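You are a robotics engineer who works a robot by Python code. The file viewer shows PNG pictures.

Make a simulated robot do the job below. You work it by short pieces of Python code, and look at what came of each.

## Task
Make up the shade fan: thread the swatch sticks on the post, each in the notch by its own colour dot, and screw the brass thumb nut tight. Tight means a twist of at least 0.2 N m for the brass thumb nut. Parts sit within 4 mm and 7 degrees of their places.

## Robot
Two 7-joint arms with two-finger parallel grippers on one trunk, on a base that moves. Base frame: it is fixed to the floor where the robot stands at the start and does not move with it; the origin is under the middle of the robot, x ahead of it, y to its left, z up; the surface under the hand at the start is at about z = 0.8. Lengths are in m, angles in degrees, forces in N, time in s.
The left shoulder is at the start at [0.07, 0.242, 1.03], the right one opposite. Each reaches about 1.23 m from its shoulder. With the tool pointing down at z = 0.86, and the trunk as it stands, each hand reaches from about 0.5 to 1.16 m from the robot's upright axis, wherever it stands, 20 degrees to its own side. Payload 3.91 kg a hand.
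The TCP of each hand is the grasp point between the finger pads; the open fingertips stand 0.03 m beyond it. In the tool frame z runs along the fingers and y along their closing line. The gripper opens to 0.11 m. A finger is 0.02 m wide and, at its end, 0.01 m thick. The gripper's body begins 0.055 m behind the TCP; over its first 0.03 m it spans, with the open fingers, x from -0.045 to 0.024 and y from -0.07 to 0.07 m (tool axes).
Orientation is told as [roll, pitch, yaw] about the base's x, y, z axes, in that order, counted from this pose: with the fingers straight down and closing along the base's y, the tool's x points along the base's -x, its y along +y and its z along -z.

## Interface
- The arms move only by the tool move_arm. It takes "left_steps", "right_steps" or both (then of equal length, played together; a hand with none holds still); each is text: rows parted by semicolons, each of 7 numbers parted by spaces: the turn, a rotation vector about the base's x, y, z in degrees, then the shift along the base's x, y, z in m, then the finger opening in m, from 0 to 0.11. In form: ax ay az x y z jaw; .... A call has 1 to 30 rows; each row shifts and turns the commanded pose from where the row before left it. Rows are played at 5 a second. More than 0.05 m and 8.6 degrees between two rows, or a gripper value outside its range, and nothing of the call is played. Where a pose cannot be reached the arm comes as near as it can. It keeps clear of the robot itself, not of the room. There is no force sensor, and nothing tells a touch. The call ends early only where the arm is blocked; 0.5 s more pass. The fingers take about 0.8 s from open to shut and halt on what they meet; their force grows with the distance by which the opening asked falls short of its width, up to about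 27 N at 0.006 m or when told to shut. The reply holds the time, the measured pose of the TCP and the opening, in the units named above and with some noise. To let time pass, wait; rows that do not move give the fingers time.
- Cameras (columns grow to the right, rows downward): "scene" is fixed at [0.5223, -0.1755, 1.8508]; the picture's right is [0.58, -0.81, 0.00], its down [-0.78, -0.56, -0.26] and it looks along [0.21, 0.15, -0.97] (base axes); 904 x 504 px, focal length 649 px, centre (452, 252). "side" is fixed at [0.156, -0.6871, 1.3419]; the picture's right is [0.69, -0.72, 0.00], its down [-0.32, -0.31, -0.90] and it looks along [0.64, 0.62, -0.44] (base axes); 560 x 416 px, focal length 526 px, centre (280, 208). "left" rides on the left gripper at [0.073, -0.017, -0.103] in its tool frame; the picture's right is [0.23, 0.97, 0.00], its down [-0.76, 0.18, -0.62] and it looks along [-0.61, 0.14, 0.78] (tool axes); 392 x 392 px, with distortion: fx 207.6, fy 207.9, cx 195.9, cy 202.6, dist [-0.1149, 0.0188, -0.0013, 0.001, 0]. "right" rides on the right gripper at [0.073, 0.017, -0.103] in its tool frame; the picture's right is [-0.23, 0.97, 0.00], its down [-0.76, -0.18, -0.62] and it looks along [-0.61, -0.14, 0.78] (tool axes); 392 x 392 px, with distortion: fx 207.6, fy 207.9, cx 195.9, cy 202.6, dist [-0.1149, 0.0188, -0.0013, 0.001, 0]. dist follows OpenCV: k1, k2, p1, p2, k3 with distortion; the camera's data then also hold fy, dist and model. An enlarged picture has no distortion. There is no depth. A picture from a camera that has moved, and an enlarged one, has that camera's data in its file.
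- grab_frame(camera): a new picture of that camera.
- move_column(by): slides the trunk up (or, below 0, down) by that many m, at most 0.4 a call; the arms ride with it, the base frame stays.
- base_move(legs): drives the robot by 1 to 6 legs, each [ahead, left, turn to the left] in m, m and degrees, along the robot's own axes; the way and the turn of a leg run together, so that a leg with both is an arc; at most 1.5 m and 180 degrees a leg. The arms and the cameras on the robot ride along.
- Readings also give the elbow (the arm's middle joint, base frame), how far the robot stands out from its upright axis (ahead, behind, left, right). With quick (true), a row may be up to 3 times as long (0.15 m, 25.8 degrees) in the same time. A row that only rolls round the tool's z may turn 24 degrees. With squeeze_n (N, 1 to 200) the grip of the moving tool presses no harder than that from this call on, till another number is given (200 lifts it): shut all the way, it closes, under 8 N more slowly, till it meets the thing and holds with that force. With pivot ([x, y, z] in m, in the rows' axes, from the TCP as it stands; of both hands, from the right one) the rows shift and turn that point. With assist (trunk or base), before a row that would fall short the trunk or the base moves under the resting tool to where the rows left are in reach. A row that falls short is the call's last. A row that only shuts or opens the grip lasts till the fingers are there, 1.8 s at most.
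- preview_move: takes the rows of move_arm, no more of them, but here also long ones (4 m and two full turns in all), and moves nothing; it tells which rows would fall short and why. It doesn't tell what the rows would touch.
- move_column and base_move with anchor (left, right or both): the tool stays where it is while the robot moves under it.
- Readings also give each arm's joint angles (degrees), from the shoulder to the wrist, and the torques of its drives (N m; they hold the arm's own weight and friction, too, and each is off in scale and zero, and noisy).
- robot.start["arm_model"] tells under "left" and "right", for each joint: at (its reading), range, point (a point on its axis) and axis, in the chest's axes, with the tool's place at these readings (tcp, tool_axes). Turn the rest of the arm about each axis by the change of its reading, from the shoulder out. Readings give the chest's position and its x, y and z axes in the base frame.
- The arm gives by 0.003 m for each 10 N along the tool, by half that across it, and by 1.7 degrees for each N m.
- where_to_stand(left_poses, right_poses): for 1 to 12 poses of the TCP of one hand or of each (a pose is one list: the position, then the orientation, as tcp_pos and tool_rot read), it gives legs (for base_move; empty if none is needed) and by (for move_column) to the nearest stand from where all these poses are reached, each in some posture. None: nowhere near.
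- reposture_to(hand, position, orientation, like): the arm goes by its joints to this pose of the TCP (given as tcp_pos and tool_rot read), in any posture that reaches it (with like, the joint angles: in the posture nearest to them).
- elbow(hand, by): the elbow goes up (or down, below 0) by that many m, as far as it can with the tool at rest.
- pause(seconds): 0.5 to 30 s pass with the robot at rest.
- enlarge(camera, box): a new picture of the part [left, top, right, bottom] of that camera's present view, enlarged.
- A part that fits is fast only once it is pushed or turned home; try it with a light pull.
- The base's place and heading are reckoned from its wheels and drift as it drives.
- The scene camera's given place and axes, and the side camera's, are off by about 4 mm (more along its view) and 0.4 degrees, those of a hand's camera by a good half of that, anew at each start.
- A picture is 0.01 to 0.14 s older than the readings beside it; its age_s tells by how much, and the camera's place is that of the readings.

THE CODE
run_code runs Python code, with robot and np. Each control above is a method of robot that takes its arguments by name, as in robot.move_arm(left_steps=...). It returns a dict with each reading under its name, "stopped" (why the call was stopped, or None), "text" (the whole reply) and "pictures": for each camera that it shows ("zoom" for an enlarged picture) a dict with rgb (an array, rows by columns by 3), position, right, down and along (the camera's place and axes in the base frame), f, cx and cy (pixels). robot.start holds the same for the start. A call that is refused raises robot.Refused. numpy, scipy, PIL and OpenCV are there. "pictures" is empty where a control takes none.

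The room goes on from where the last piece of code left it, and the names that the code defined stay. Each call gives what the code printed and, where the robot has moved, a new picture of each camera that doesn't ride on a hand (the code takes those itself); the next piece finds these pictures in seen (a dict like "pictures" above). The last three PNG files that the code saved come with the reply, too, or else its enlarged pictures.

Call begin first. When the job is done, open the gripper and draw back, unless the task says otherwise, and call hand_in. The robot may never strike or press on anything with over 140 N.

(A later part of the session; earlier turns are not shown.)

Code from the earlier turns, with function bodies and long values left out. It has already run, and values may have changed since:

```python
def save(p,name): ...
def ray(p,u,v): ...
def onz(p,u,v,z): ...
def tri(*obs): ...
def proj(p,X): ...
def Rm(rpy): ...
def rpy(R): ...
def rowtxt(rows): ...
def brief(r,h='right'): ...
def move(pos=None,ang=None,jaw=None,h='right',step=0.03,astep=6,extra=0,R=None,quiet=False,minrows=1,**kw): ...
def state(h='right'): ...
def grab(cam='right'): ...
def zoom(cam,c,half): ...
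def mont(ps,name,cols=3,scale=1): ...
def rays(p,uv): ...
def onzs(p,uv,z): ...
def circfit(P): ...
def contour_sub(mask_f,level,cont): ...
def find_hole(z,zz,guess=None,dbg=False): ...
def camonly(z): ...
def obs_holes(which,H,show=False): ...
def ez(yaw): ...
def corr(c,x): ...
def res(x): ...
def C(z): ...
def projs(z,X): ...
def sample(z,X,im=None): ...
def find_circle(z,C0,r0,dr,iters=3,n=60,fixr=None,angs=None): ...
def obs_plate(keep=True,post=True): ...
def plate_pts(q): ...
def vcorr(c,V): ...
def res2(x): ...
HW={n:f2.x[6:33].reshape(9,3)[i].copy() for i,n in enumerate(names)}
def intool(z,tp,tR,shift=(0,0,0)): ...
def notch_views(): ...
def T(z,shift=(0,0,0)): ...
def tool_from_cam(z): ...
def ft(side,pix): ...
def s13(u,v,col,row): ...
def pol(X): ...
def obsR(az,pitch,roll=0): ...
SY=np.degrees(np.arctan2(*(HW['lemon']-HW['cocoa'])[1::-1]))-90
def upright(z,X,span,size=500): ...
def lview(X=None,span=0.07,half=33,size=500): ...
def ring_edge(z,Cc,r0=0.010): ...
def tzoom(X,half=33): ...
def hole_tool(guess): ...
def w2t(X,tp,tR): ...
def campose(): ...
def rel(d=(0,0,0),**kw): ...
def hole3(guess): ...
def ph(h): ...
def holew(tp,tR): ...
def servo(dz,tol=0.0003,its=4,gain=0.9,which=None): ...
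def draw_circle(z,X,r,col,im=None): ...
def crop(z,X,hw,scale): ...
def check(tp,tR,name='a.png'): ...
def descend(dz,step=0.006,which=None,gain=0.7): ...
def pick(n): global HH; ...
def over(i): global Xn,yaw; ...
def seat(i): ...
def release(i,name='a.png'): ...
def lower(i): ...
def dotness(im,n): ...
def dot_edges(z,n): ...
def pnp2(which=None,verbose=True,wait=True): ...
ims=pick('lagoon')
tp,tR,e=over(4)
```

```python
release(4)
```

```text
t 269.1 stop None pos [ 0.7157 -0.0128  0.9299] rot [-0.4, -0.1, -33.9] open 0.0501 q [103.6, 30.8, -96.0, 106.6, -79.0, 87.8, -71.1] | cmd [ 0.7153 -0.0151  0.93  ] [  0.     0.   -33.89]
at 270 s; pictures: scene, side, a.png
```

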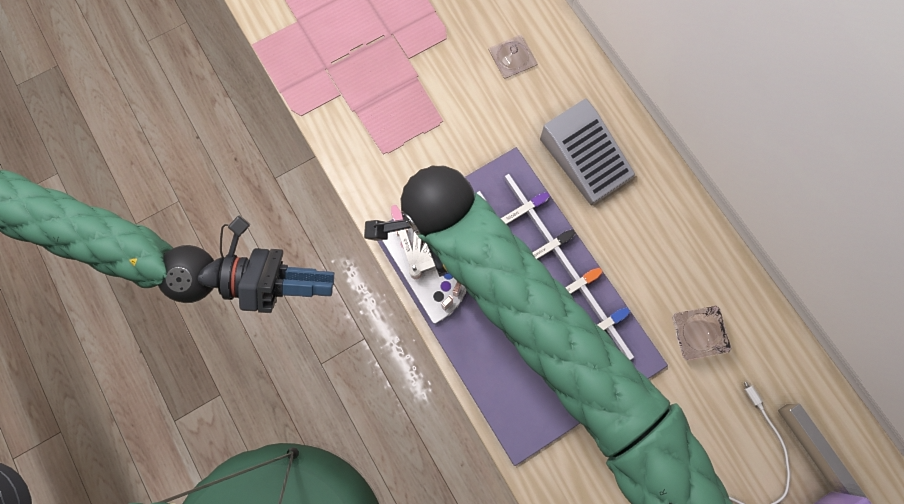

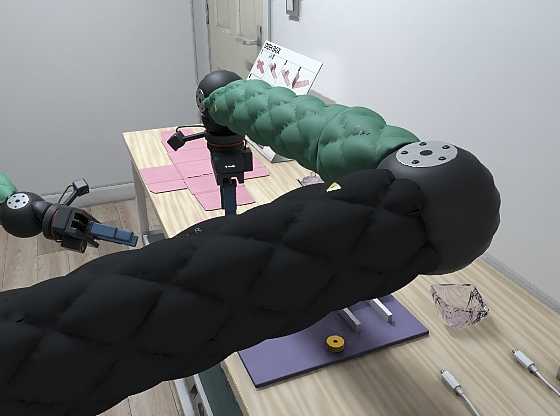

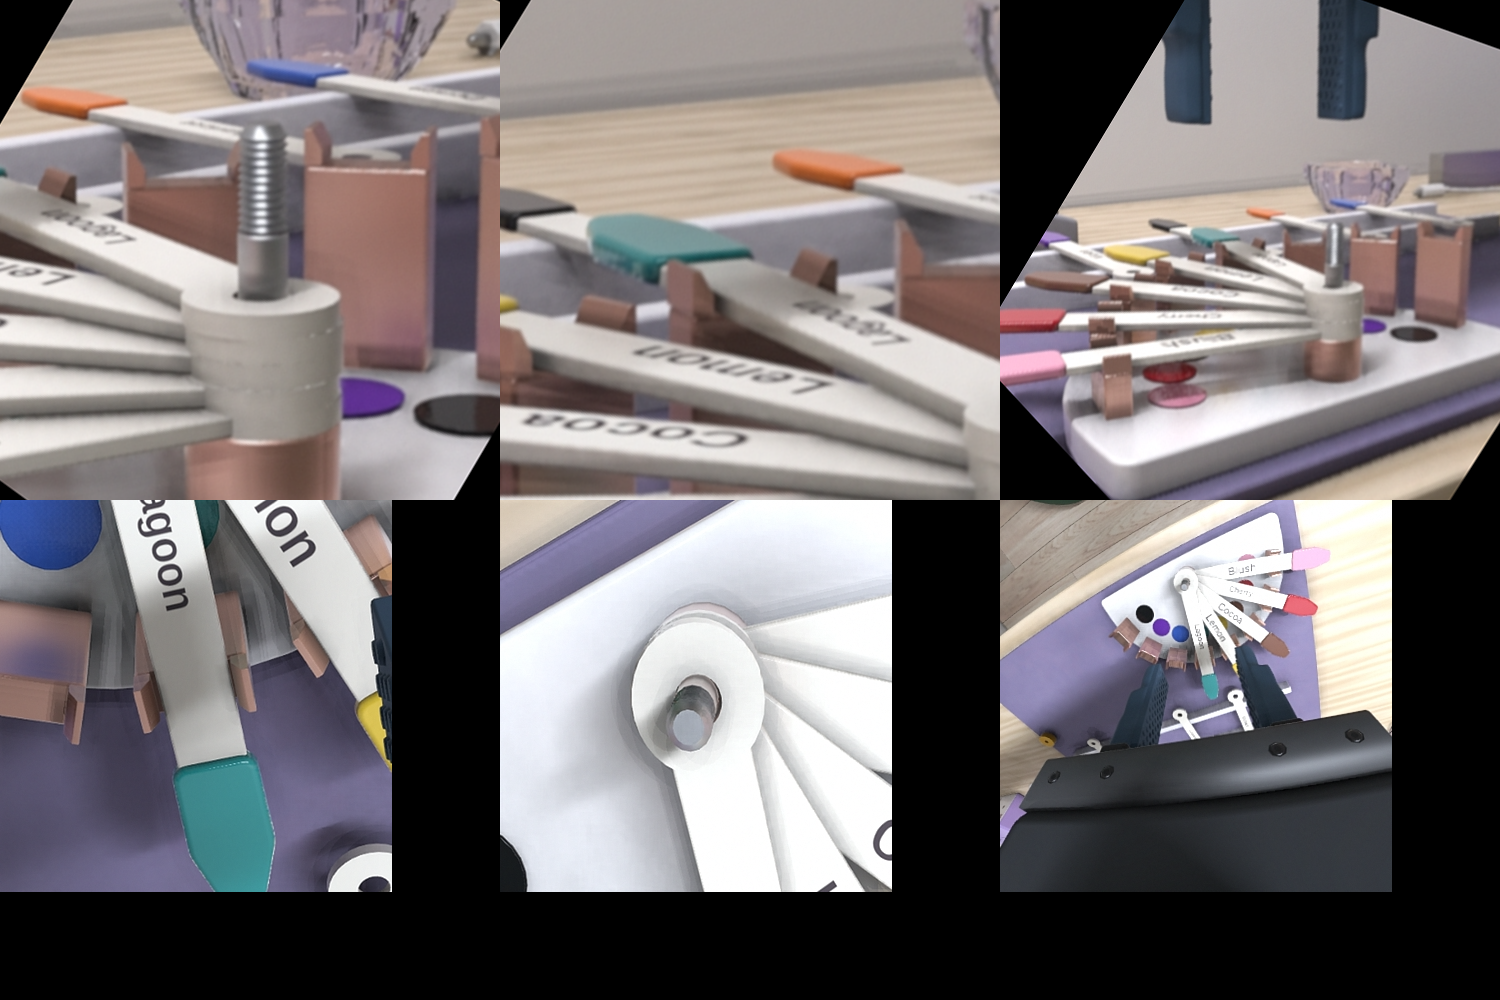

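```python
HT=np.array([0.048,0.0005,0.0240])
ims=pick('denim')
tp,tR,e=over(5);check(tp,tR,'b.png');mont(ims,'c.png')
assert np.hypot(*e[:2])<0.0009
lower(5)
```

```text
hole [47.6609 -1.3459 36.5539] z by hole r 37.8 rms 0.017 ring rms 0.058 off 0.01
hole [48.5351  0.7936 30.1773] z by hole r 31.3 rms 0.026 ring rms 0.047 off 0.01
hole [48.0044  0.5707 23.3188] z by hole r 24.4 rms 0.022 ring rms 0.060 off 0.02
hole [47.9721  0.3121 22.5371] z by hole r 23.5 rms 0.027 ring rms 0.066 off 0.04
hole [47.9875  0.362  22.4407] z by hole r 23.4 rms 0.038 ring rms 0.083 off 0.05
t 281.9 stop None pos [ 0.7565 -0.2703  0.9246] rot [-0.2, 0.2, -23.1] open 0.0108 q [103.2, 52.4, -97.0, 106.0, -81.5, 91.1, -103.7] | cmd [ 0.7576 -0.2713  0.925 ] [  0.     0.   -22.92]
pnp2 {'blush': 29, 'cherry': 27, 'cocoa': 35, 'lemon': 36, 'lagoon': 31, 'denim': 32, 'violet': 65, 'liquorice': 90} inl 318 shift [-0.22 -0.13  0.64] rms 0.066
  err [-0.09  2.49  9.07] rpy [ -0.07   0.16 -56.06] dots 318
  err [-0.2  -0.54  0.61] rpy [ -0.13   0.07 -56.12] dots 296
  err [-0.03 -0.26  0.16] rpy [ -0.07   0.11 -56.12] dots 301
  at [-0.04 -0.27  6.18] rpy [ -0.07   0.11 -56.12] dots 303
  at [0.23 0.17 2.21] rpy [  0.04   0.09 -56.07] dots 279
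  at [-0.2   0.11 -1.06] rpy [ -0.06   0.15 -56.1 ] dots 278
  at [-0.2   0.29 -4.32] rpy [ -0.11   0.1  -56.07] dots 275
  at [-0.18  0.3  -4.27] rpy [ -0.11   0.11 -56.07] dots 278
  at [-0.11 -0.49 -9.82] rpy [  0.     0.18 -56.07] dots 206
  at [  0.21  -0.04 -11.65] rpy [ -0.1    0.2  -56.08] dots 267
  at [  0.22  -0.03 -11.63] rpy [ -0.1    0.2  -56.08] dots 267
  at [ -0.51  -0.2  -14.67] rpy [ -0.03   0.14 -56.13] dots 257
at 298 s; pictures: scene, side, b.png, c.png, a.png
```

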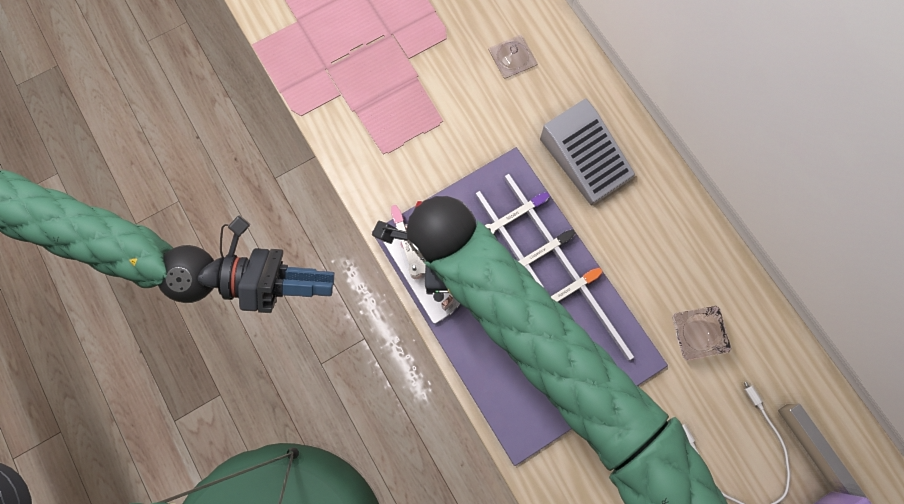

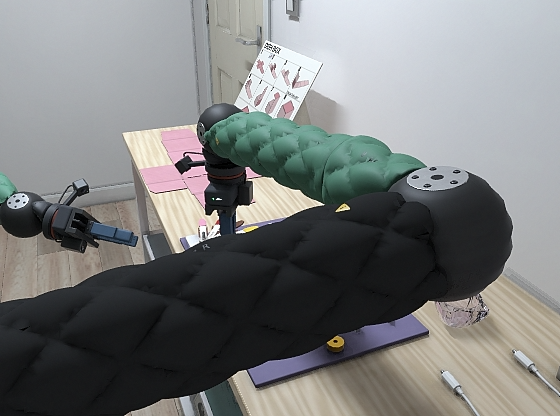

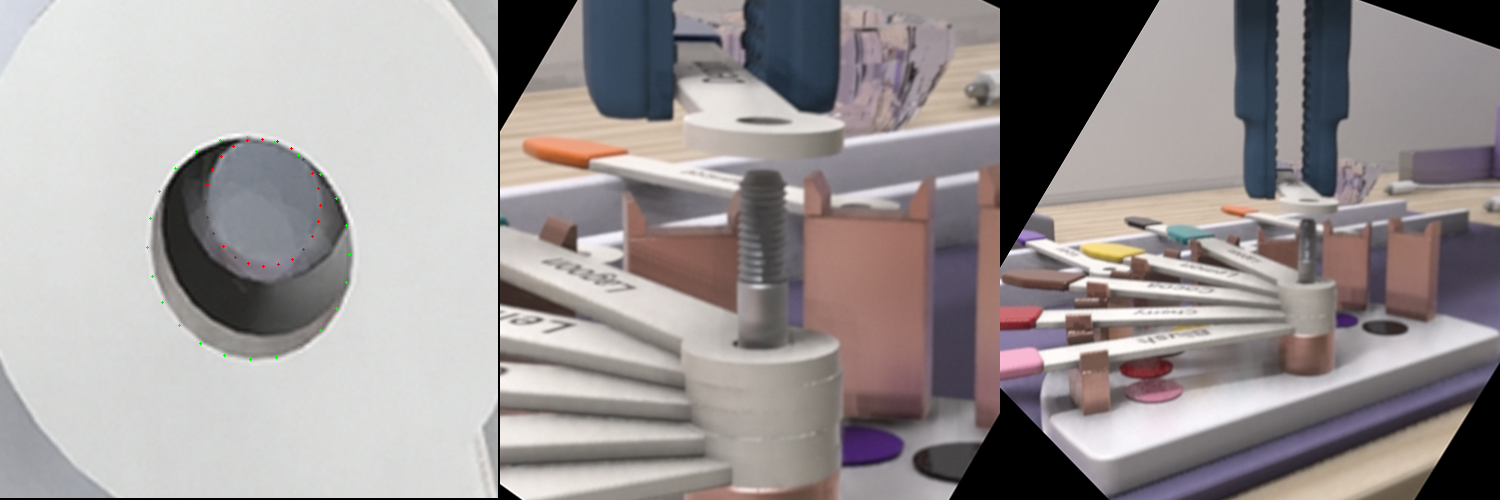

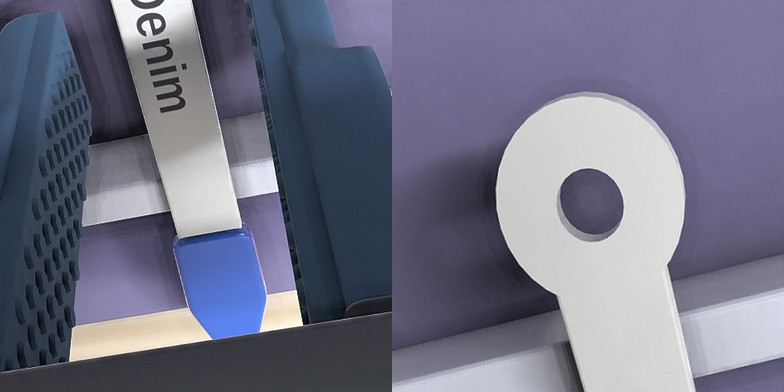

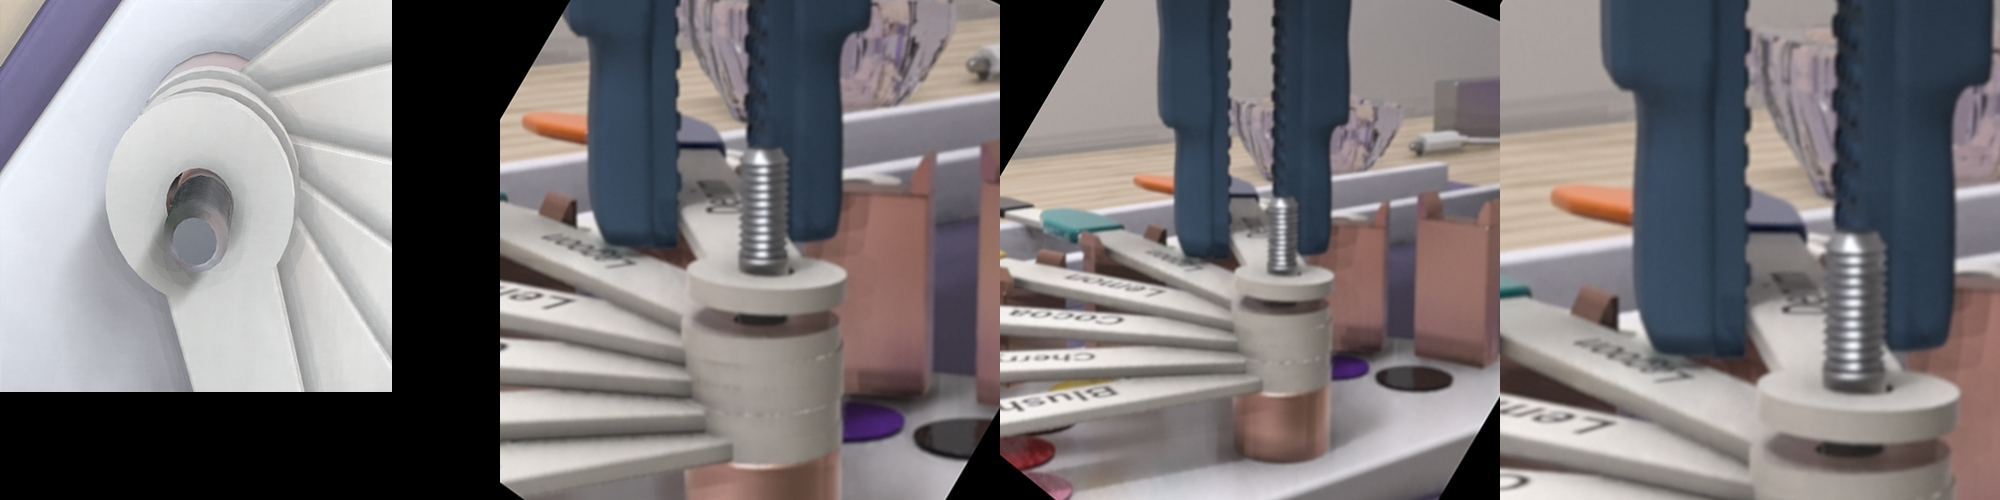

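```python
release(5)
```

```text
t 301.5 stop None pos [ 0.7004 -0.0262  0.9275] rot [-0.1, 0.1, -56.1] open 0.0497 q [104.2, 32.6, -96.6, 109.1, -78.6, 87.0, -48.4] | cmd [ 0.7015 -0.0279  0.93  ] [  0.     0.   -55.89]
at 302 s; pictures: scene, side, a.png
```

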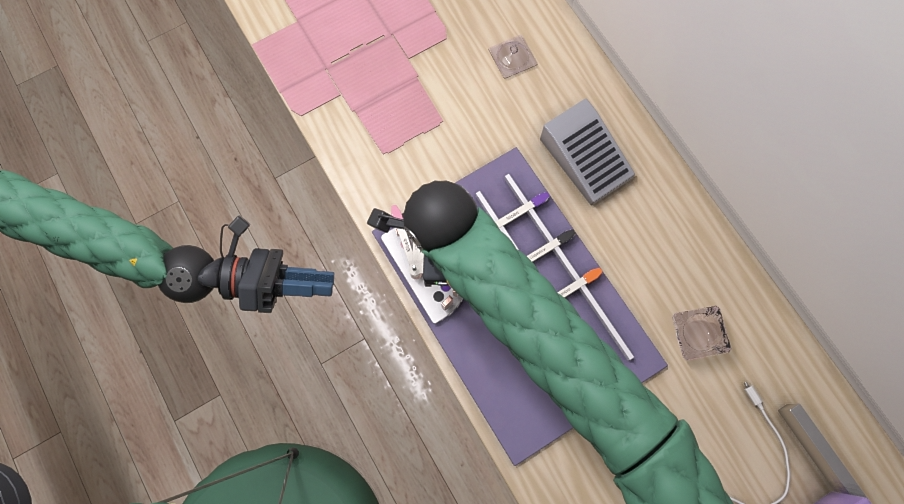

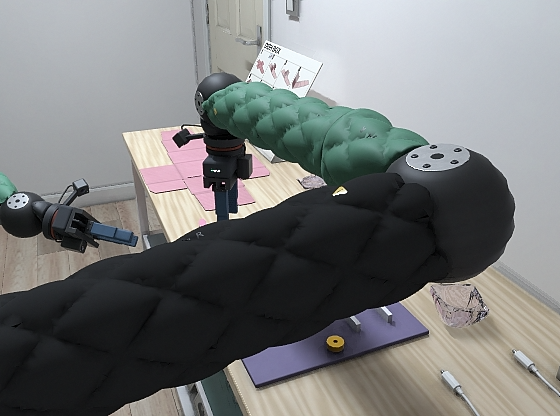

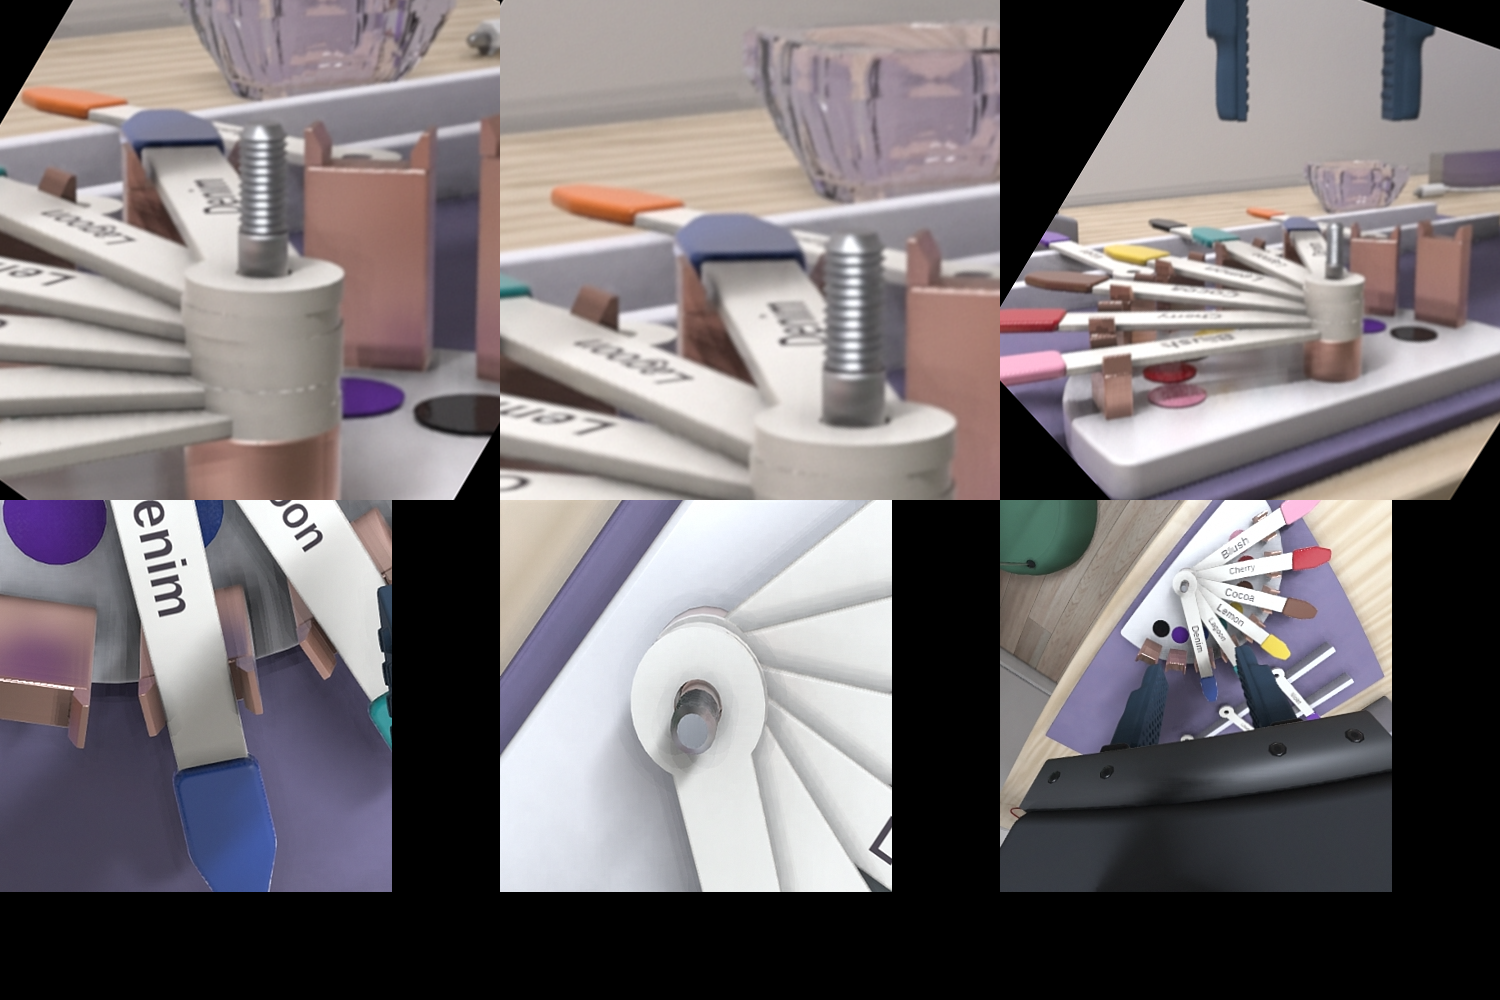

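```python
HT=np.array([0.048,0.0005,0.0243])
ims=pick('violet')
tp,tR,e=over(6);check(tp,tR,'b.png');mont(ims,'c.png')
assert np.hypot(*e[:2])<0.0009
lower(6)
```

```text
hole [47.836  -0.8297 35.0097] z by hole r 36.2 rms 0.024 ring rms 0.048 off 0.01
hole [47.9825  0.2941 30.7509] z by hole r 31.9 rms 0.033 ring rms 0.044 off 0.01
hole [47.7393  0.2438 23.9785] z by hole r 25.0 rms 0.031 ring rms 0.041 off 0.01
hole [47.816   0.4466 22.59  ] z by hole r 23.7 rms 0.040 ring rms 0.039 off 0.02
hole [47.8202  0.4845 22.5833] z by hole r 23.8 rms 0.071 ring rms 0.051 off 0.02
t 313.1 stop None pos [ 0.8451 -0.059   0.9239] rot [-0.4, -0.1, -22.8] open 0.011 q [101.0, 29.1, -95.9, 89.2, -81.0, 89.5, -97.5] | cmd [ 0.847  -0.0612  0.925 ] [  0.     0.   -22.92]
pnp2 {'blush': 29, 'cherry': 26, 'cocoa': 29, 'lemon': 32, 'lagoon': 30, 'denim': 31, 'violet': 31, 'liquorice': 59} inl 228 shift [ 0.09 -1.38  0.12] rms 0.059
  err [-0.99  1.31  8.49] rpy [ -0.21   0.07 -77.94] dots 229
  err [-0.79  0.34  1.16] rpy [ -0.16  -0.   -77.93] dots 204
  err [ 0.3  -0.37 -0.76] rpy [ -0.16   0.02 -77.91] dots 229
  err [ 0.51 -0.11 -0.18] rpy [ -0.16   0.04 -77.91] dots 229
  at [ 0.61 -0.26  5.05] rpy [ -0.14   0.04 -77.91] dots 194
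  at [-0.71  0.65  2.96] rpy [ -0.09   0.07 -77.92] dots 211
  at [ 0.19 -0.48 -1.12] rpy [ -0.14   0.07 -77.91] dots 214
  at [ 0.43 -0.01 -2.94] rpy [ -0.17   0.04 -77.88] dots 202
  at [-0.51  0.46 -4.85] rpy [ -0.15   0.06 -77.92] dots 198
  at [-0.52  0.46 -4.87] rpy [ -0.14   0.06 -77.93] dots 200
  at [-0.31  0.41 -8.42] rpy [ -0.12   0.05 -77.9 ] dots 209
  at [-0.3   0.41 -8.41] rpy [ -0.12   0.05 -77.9 ] dots 207
  at [ -0.17  -0.34 -11.59] rpy [ -0.13   0.05 -77.87] dots 188
at 329 s; pictures: scene, side, b.png, c.png, a.png
```

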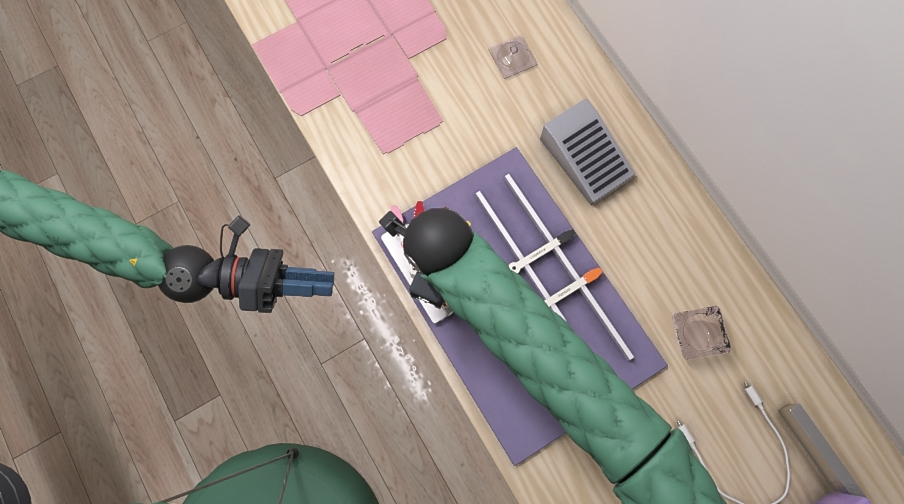

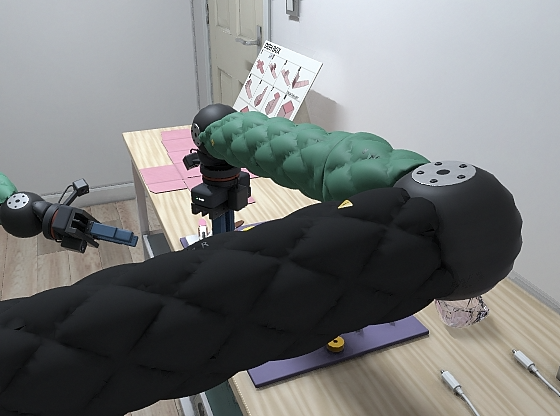

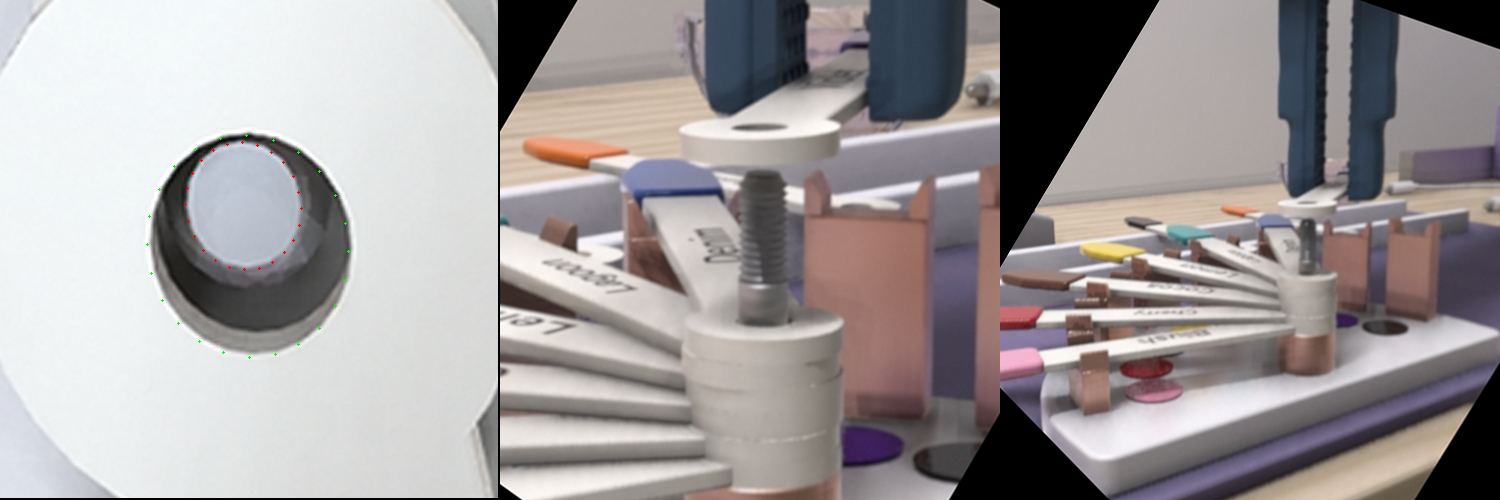

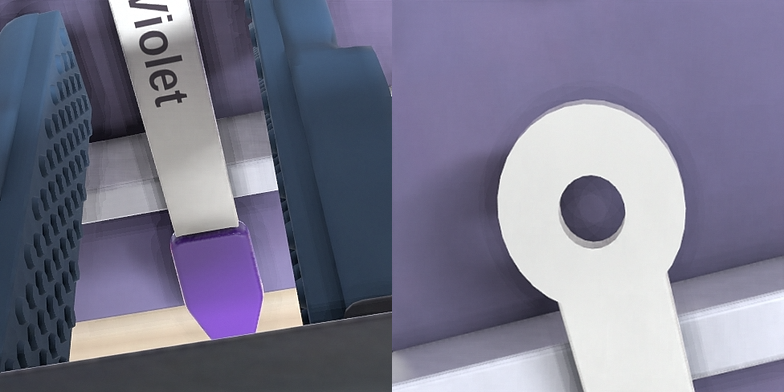

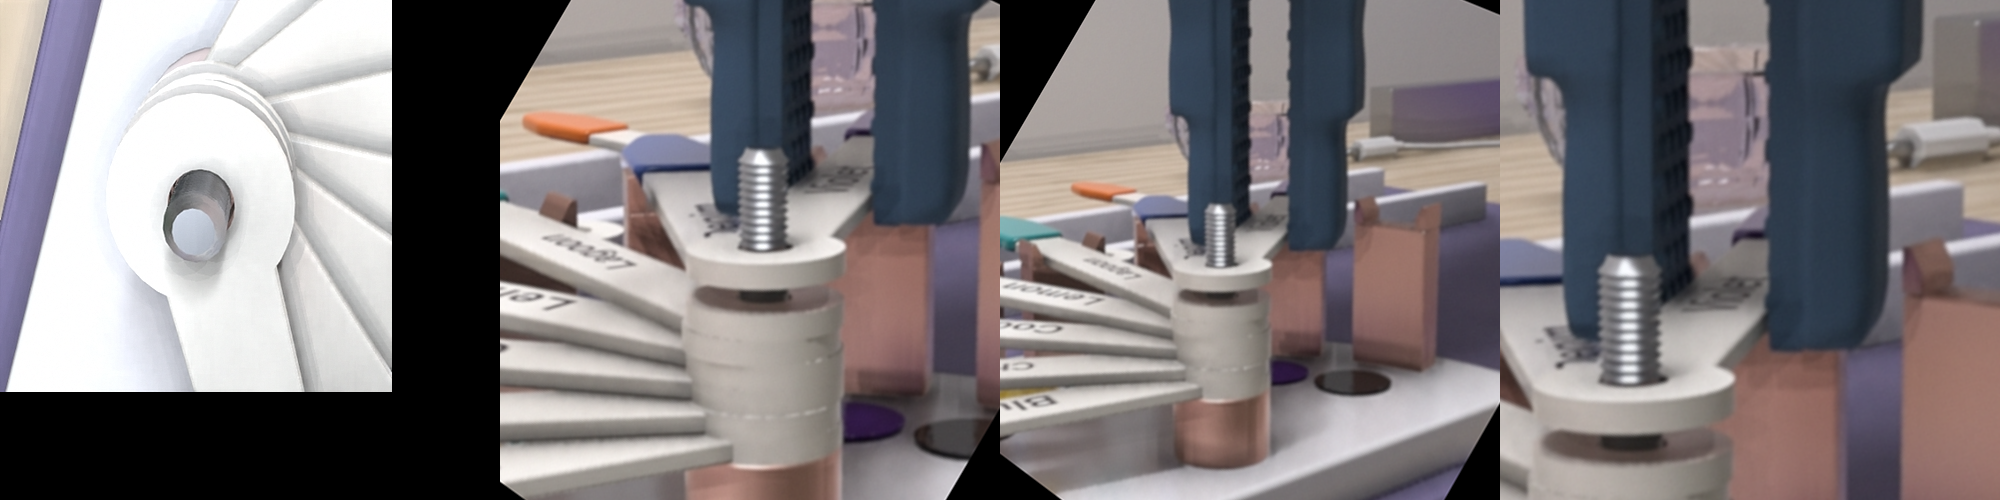

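```python
release(6)
```

```text
t 332.9 stop None pos [ 0.6825 -0.0325  0.9285] rot [-0.3, 0.0, -77.9] open 0.0502 q [105.9, 33.7, -98.3, 111.7, -77.8, 85.7, -25.5] | cmd [ 0.6857 -0.0349  0.93  ] [  0.     0.   -77.89]
at 333 s; pictures: scene, side, a.png
```

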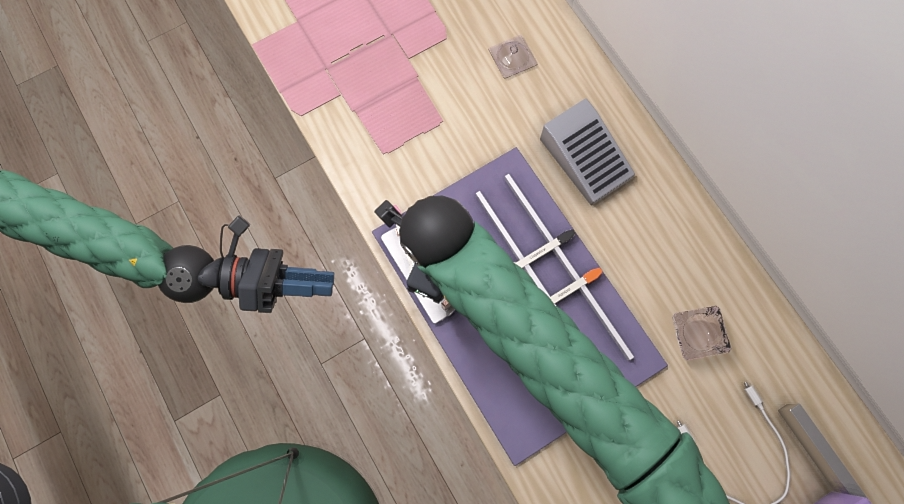

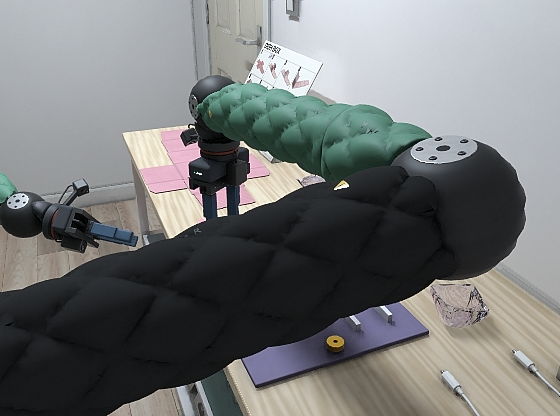

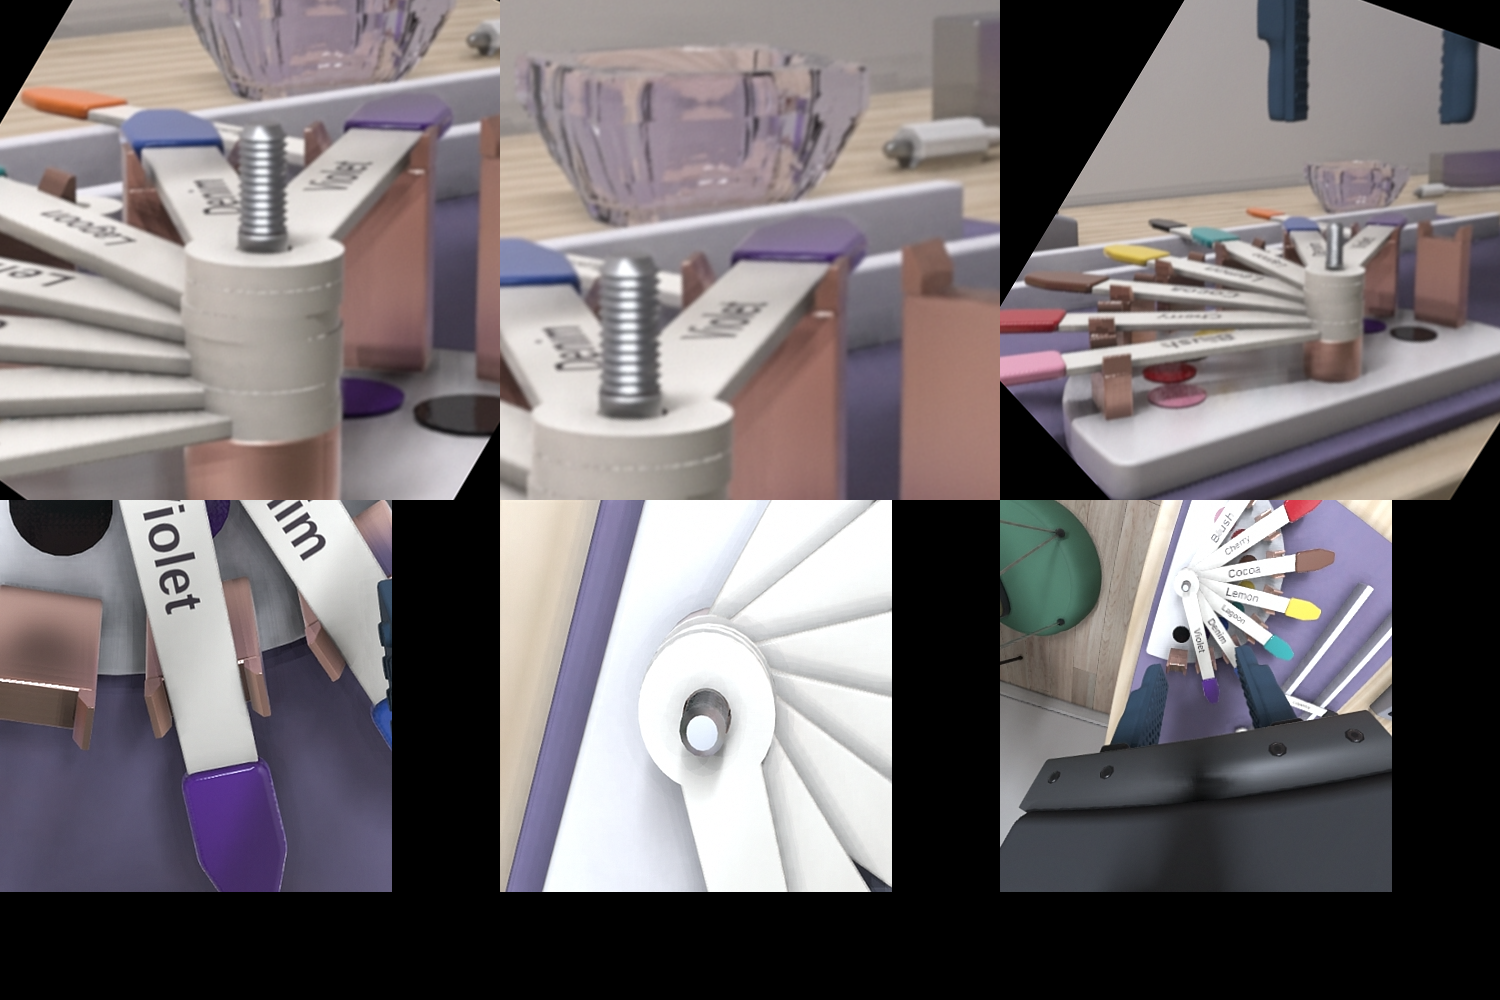

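```python
HT=np.array([0.048,0.0005,0.0245])
ims=pick('liquorice')
tp,tR,e=over(7);check(tp,tR,'b.png');mont(ims,'c.png')
```

```text
hole [47.8297 -2.0779 33.9825] z by hole r 35.3 rms 0.052 ring rms 0.053 off 0.00
hole [48.0114  1.1808 30.7653] z by hole r 31.9 rms 0.021 ring rms 0.045 off 0.01
hole [46.8513  0.9275 25.4685] z by hole r 26.6 rms 0.052 ring rms 0.047 off 0.01
hole [47.7746  0.8425 24.2586] z by hole r 25.3 rms 0.037 ring rms 0.045 off 0.00
hole [47.3866  0.5747 24.4781] z by hole r 25.4 rms 0.020 ring rms 0.046 off 0.01
hole [47.3964  0.5926 24.4487] z by hole r 25.8 rms 0.081 ring rms 0.052 off 0.01
t 346.7 stop None pos [ 0.8154 -0.1299  0.9239] rot [-0.3, 0.3, -23.0] open 0.0112 q [101.9, 37.0, -96.4, 96.1, -80.7, 89.8, -98.4] | cmd [ 0.8171 -0.1315  0.925 ] [  0.     0.   -22.92]
pnp2 {'cherry': 32, 'cocoa': 27, 'lemon': 35, 'lagoon': 33, 'denim': 35, 'violet': 32, 'liquorice': 43} inl 165 shift [-0.53 -0.41 -1.33] rms 0.070
  err [-0.51  1.88  7.05] rpy [ -0.16  -0.05 -99.94] dots 163
  err [-1.17  0.23 -0.06] rpy [ -0.22  -0.12 -99.96] dots 169
  err [ 0.39  0.29 -0.25] rpy [ -0.24  -0.09 -99.96] dots 166
  err [ 0.42  0.26 -0.27] rpy [ -0.24  -0.09 -99.97] dots 164
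at 354 s; pictures: scene, side, b.png, c.png
```

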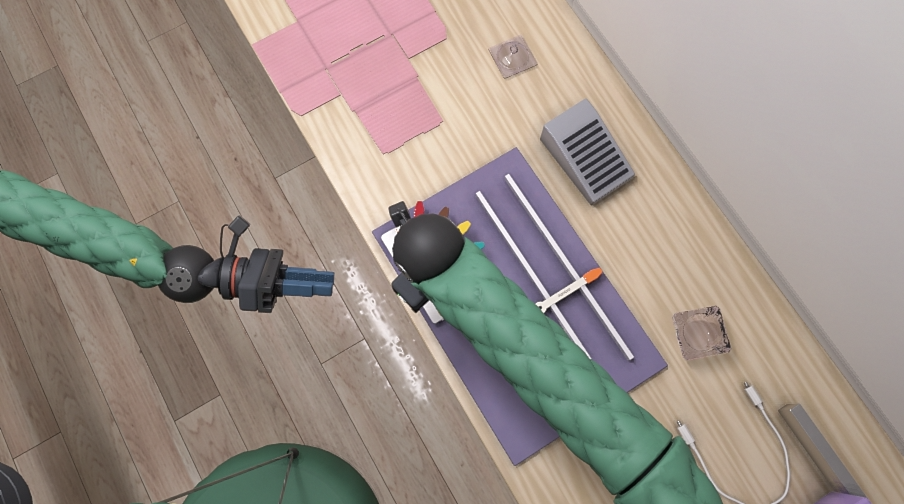

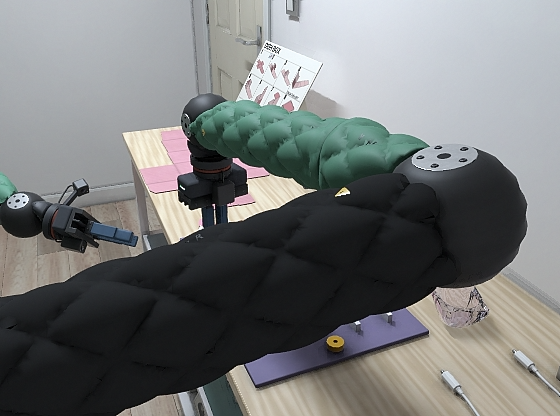

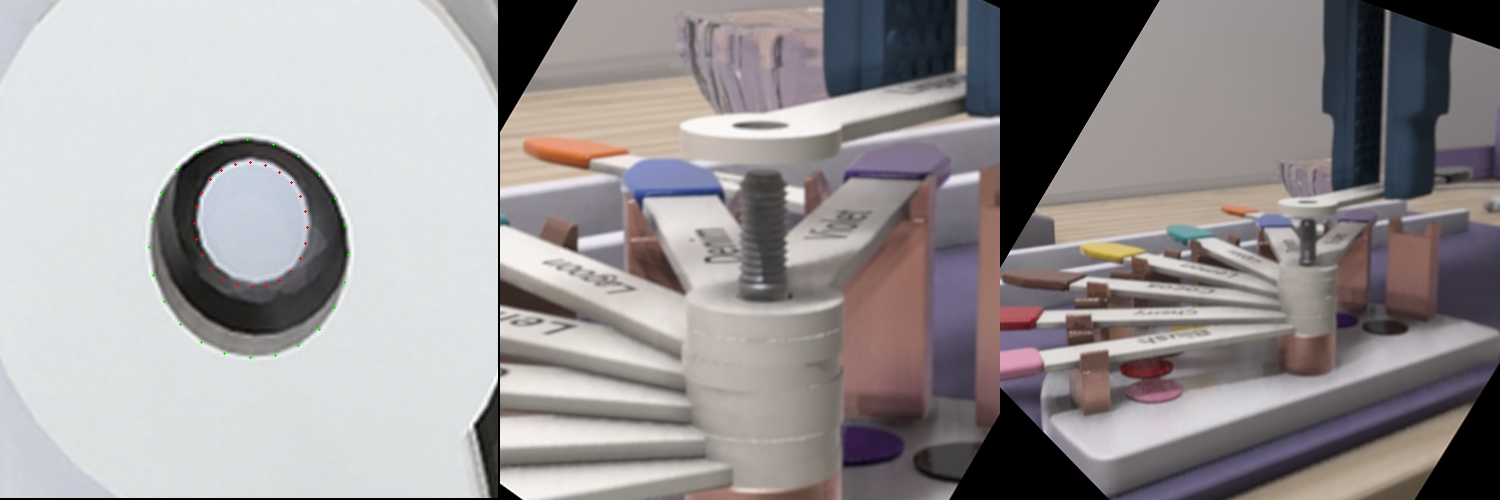

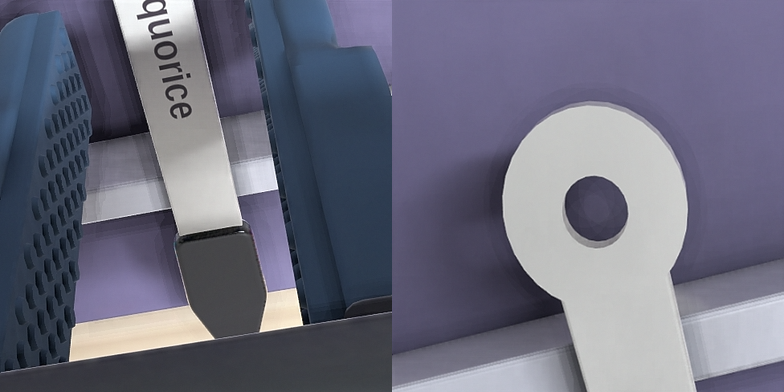

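```python
lower(7)
```

```text
at [0.41 0.27 5.75] rpy [ -0.24  -0.09 -99.97] dots 167
  at [ 0.15 -0.79  2.41] rpy [ -0.21  -0.04 -99.92] dots 152
  at [ 0.   -0.32 -0.92] rpy [ -0.29  -0.05 -99.97] dots 151
  at [-0.26 -0.05 -4.18] rpy [ -0.31  -0.06 -99.95] dots 133
  at [-0.25 -0.06 -4.19] rpy [ -0.31  -0.06 -99.95] dots 132
  at [ 0.07  0.79 -6.68] rpy [  -0.09   -0.1  -100.  ] dots 138
  at [ 0.38 -0.18 -8.41] rpy [ -0.25  -0.04 -99.95] dots 137
  at [ 0.37 -0.19 -8.37] rpy [ -0.25  -0.04 -99.96] dots 137
  at [ -0.12  -0.22 -10.27] rpy [ -0.2    0.   -99.91] dots 144
at 363 s; pictures: scene, side, a.png
```

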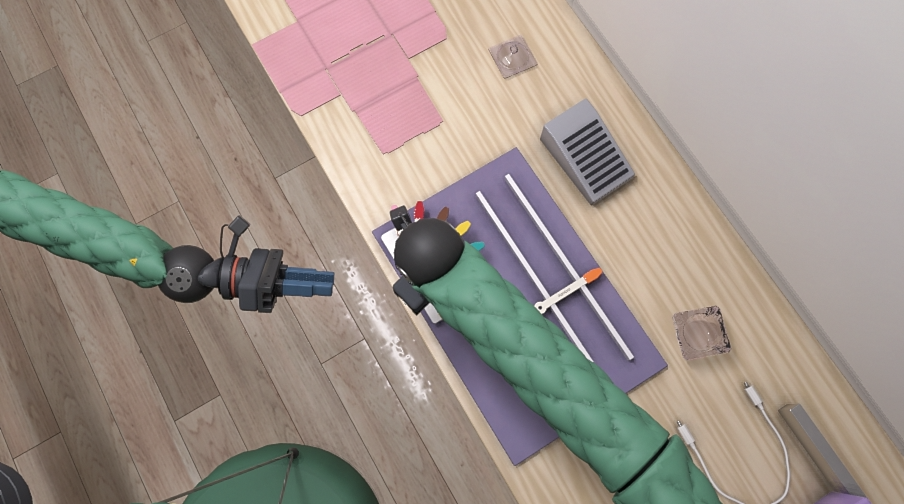

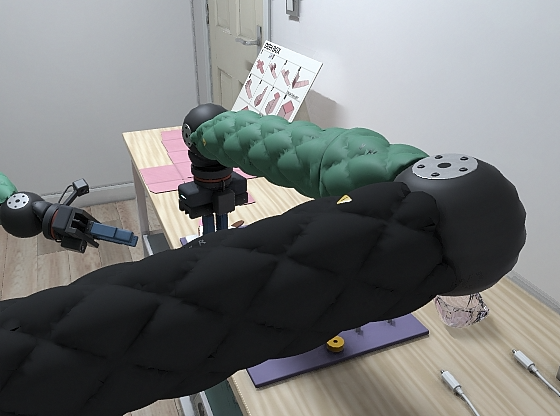

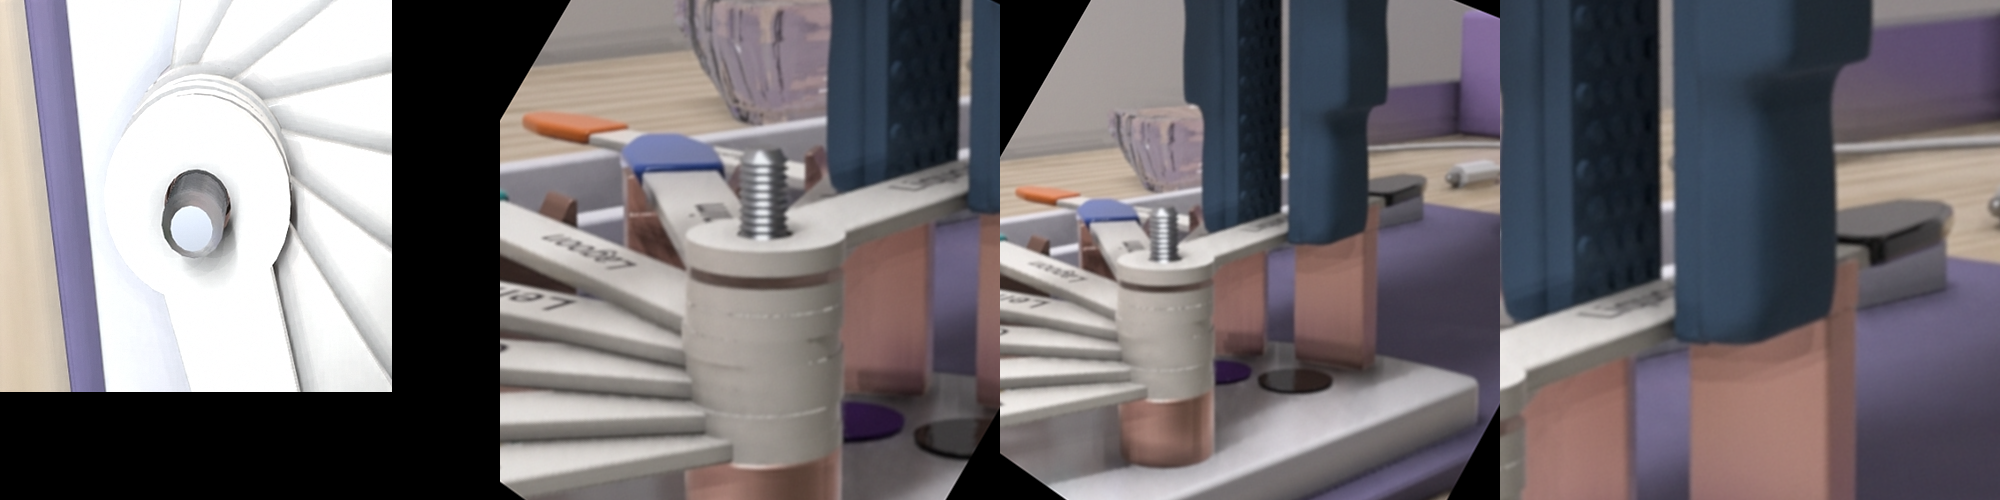

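```python
release(7)
NUT=np.array([0.6602,-0.3199,0.8137])+(HW['cocoa']-np.array([0.706,-0.2891,0.8201]));print(NUT)
NVw=[]
for d in ((0.06,-0.01,0.90),(-0.01,0.0,0.885)):
    if not NVw: move((NUT[0]+d[0],NUT[1]+d[1],0.93),(0,0,SY),jaw=0.06,quiet=True)
    move((NUT[0]+d[0],NUT[1]+d[1],d[2]),step=0.02);state();p=C(grab());NVw.append(C(zoom('right',proj(p,NUT),33)))
mont(NVw,'b.png',scale=2)
```

```text
t 367.3 stop None pos [ 0.6654 -0.0335  0.928 ] rot [-0.3, -0.2, -100.0] open 0.0502 q [107.2, 34.1, -99.1, 113.9, -76.9, 84.9, -1.9] | cmd [ 0.6665 -0.0349  0.93  ] [  0.     0.   -99.89]
[ 0.6521 -0.3171  0.8218]
t 371.9 stop None pos [ 0.7115 -0.3275  0.8958] rot [0.1, 0.0, -23.1] open 0.0599 q [102.9, 60.4, -98.8, 112.3, -83.6, 89.6, -105.5] | cmd [ 0.7121 -0.3271  0.9   ] [  0.     0.   -22.92]
t 374.3 stop None pos [ 0.6412 -0.316   0.8817] rot [0.0, -0.2, -23.1] open 0.0599 q [101.7, 64.5, -98.5, 122.0, -85.1, 88.9, -99.9] | cmd [ 0.6421 -0.3171  0.885 ] [  0.     0.   -22.92]
at 375 s; pictures: scene, side, a.png, b.png
```

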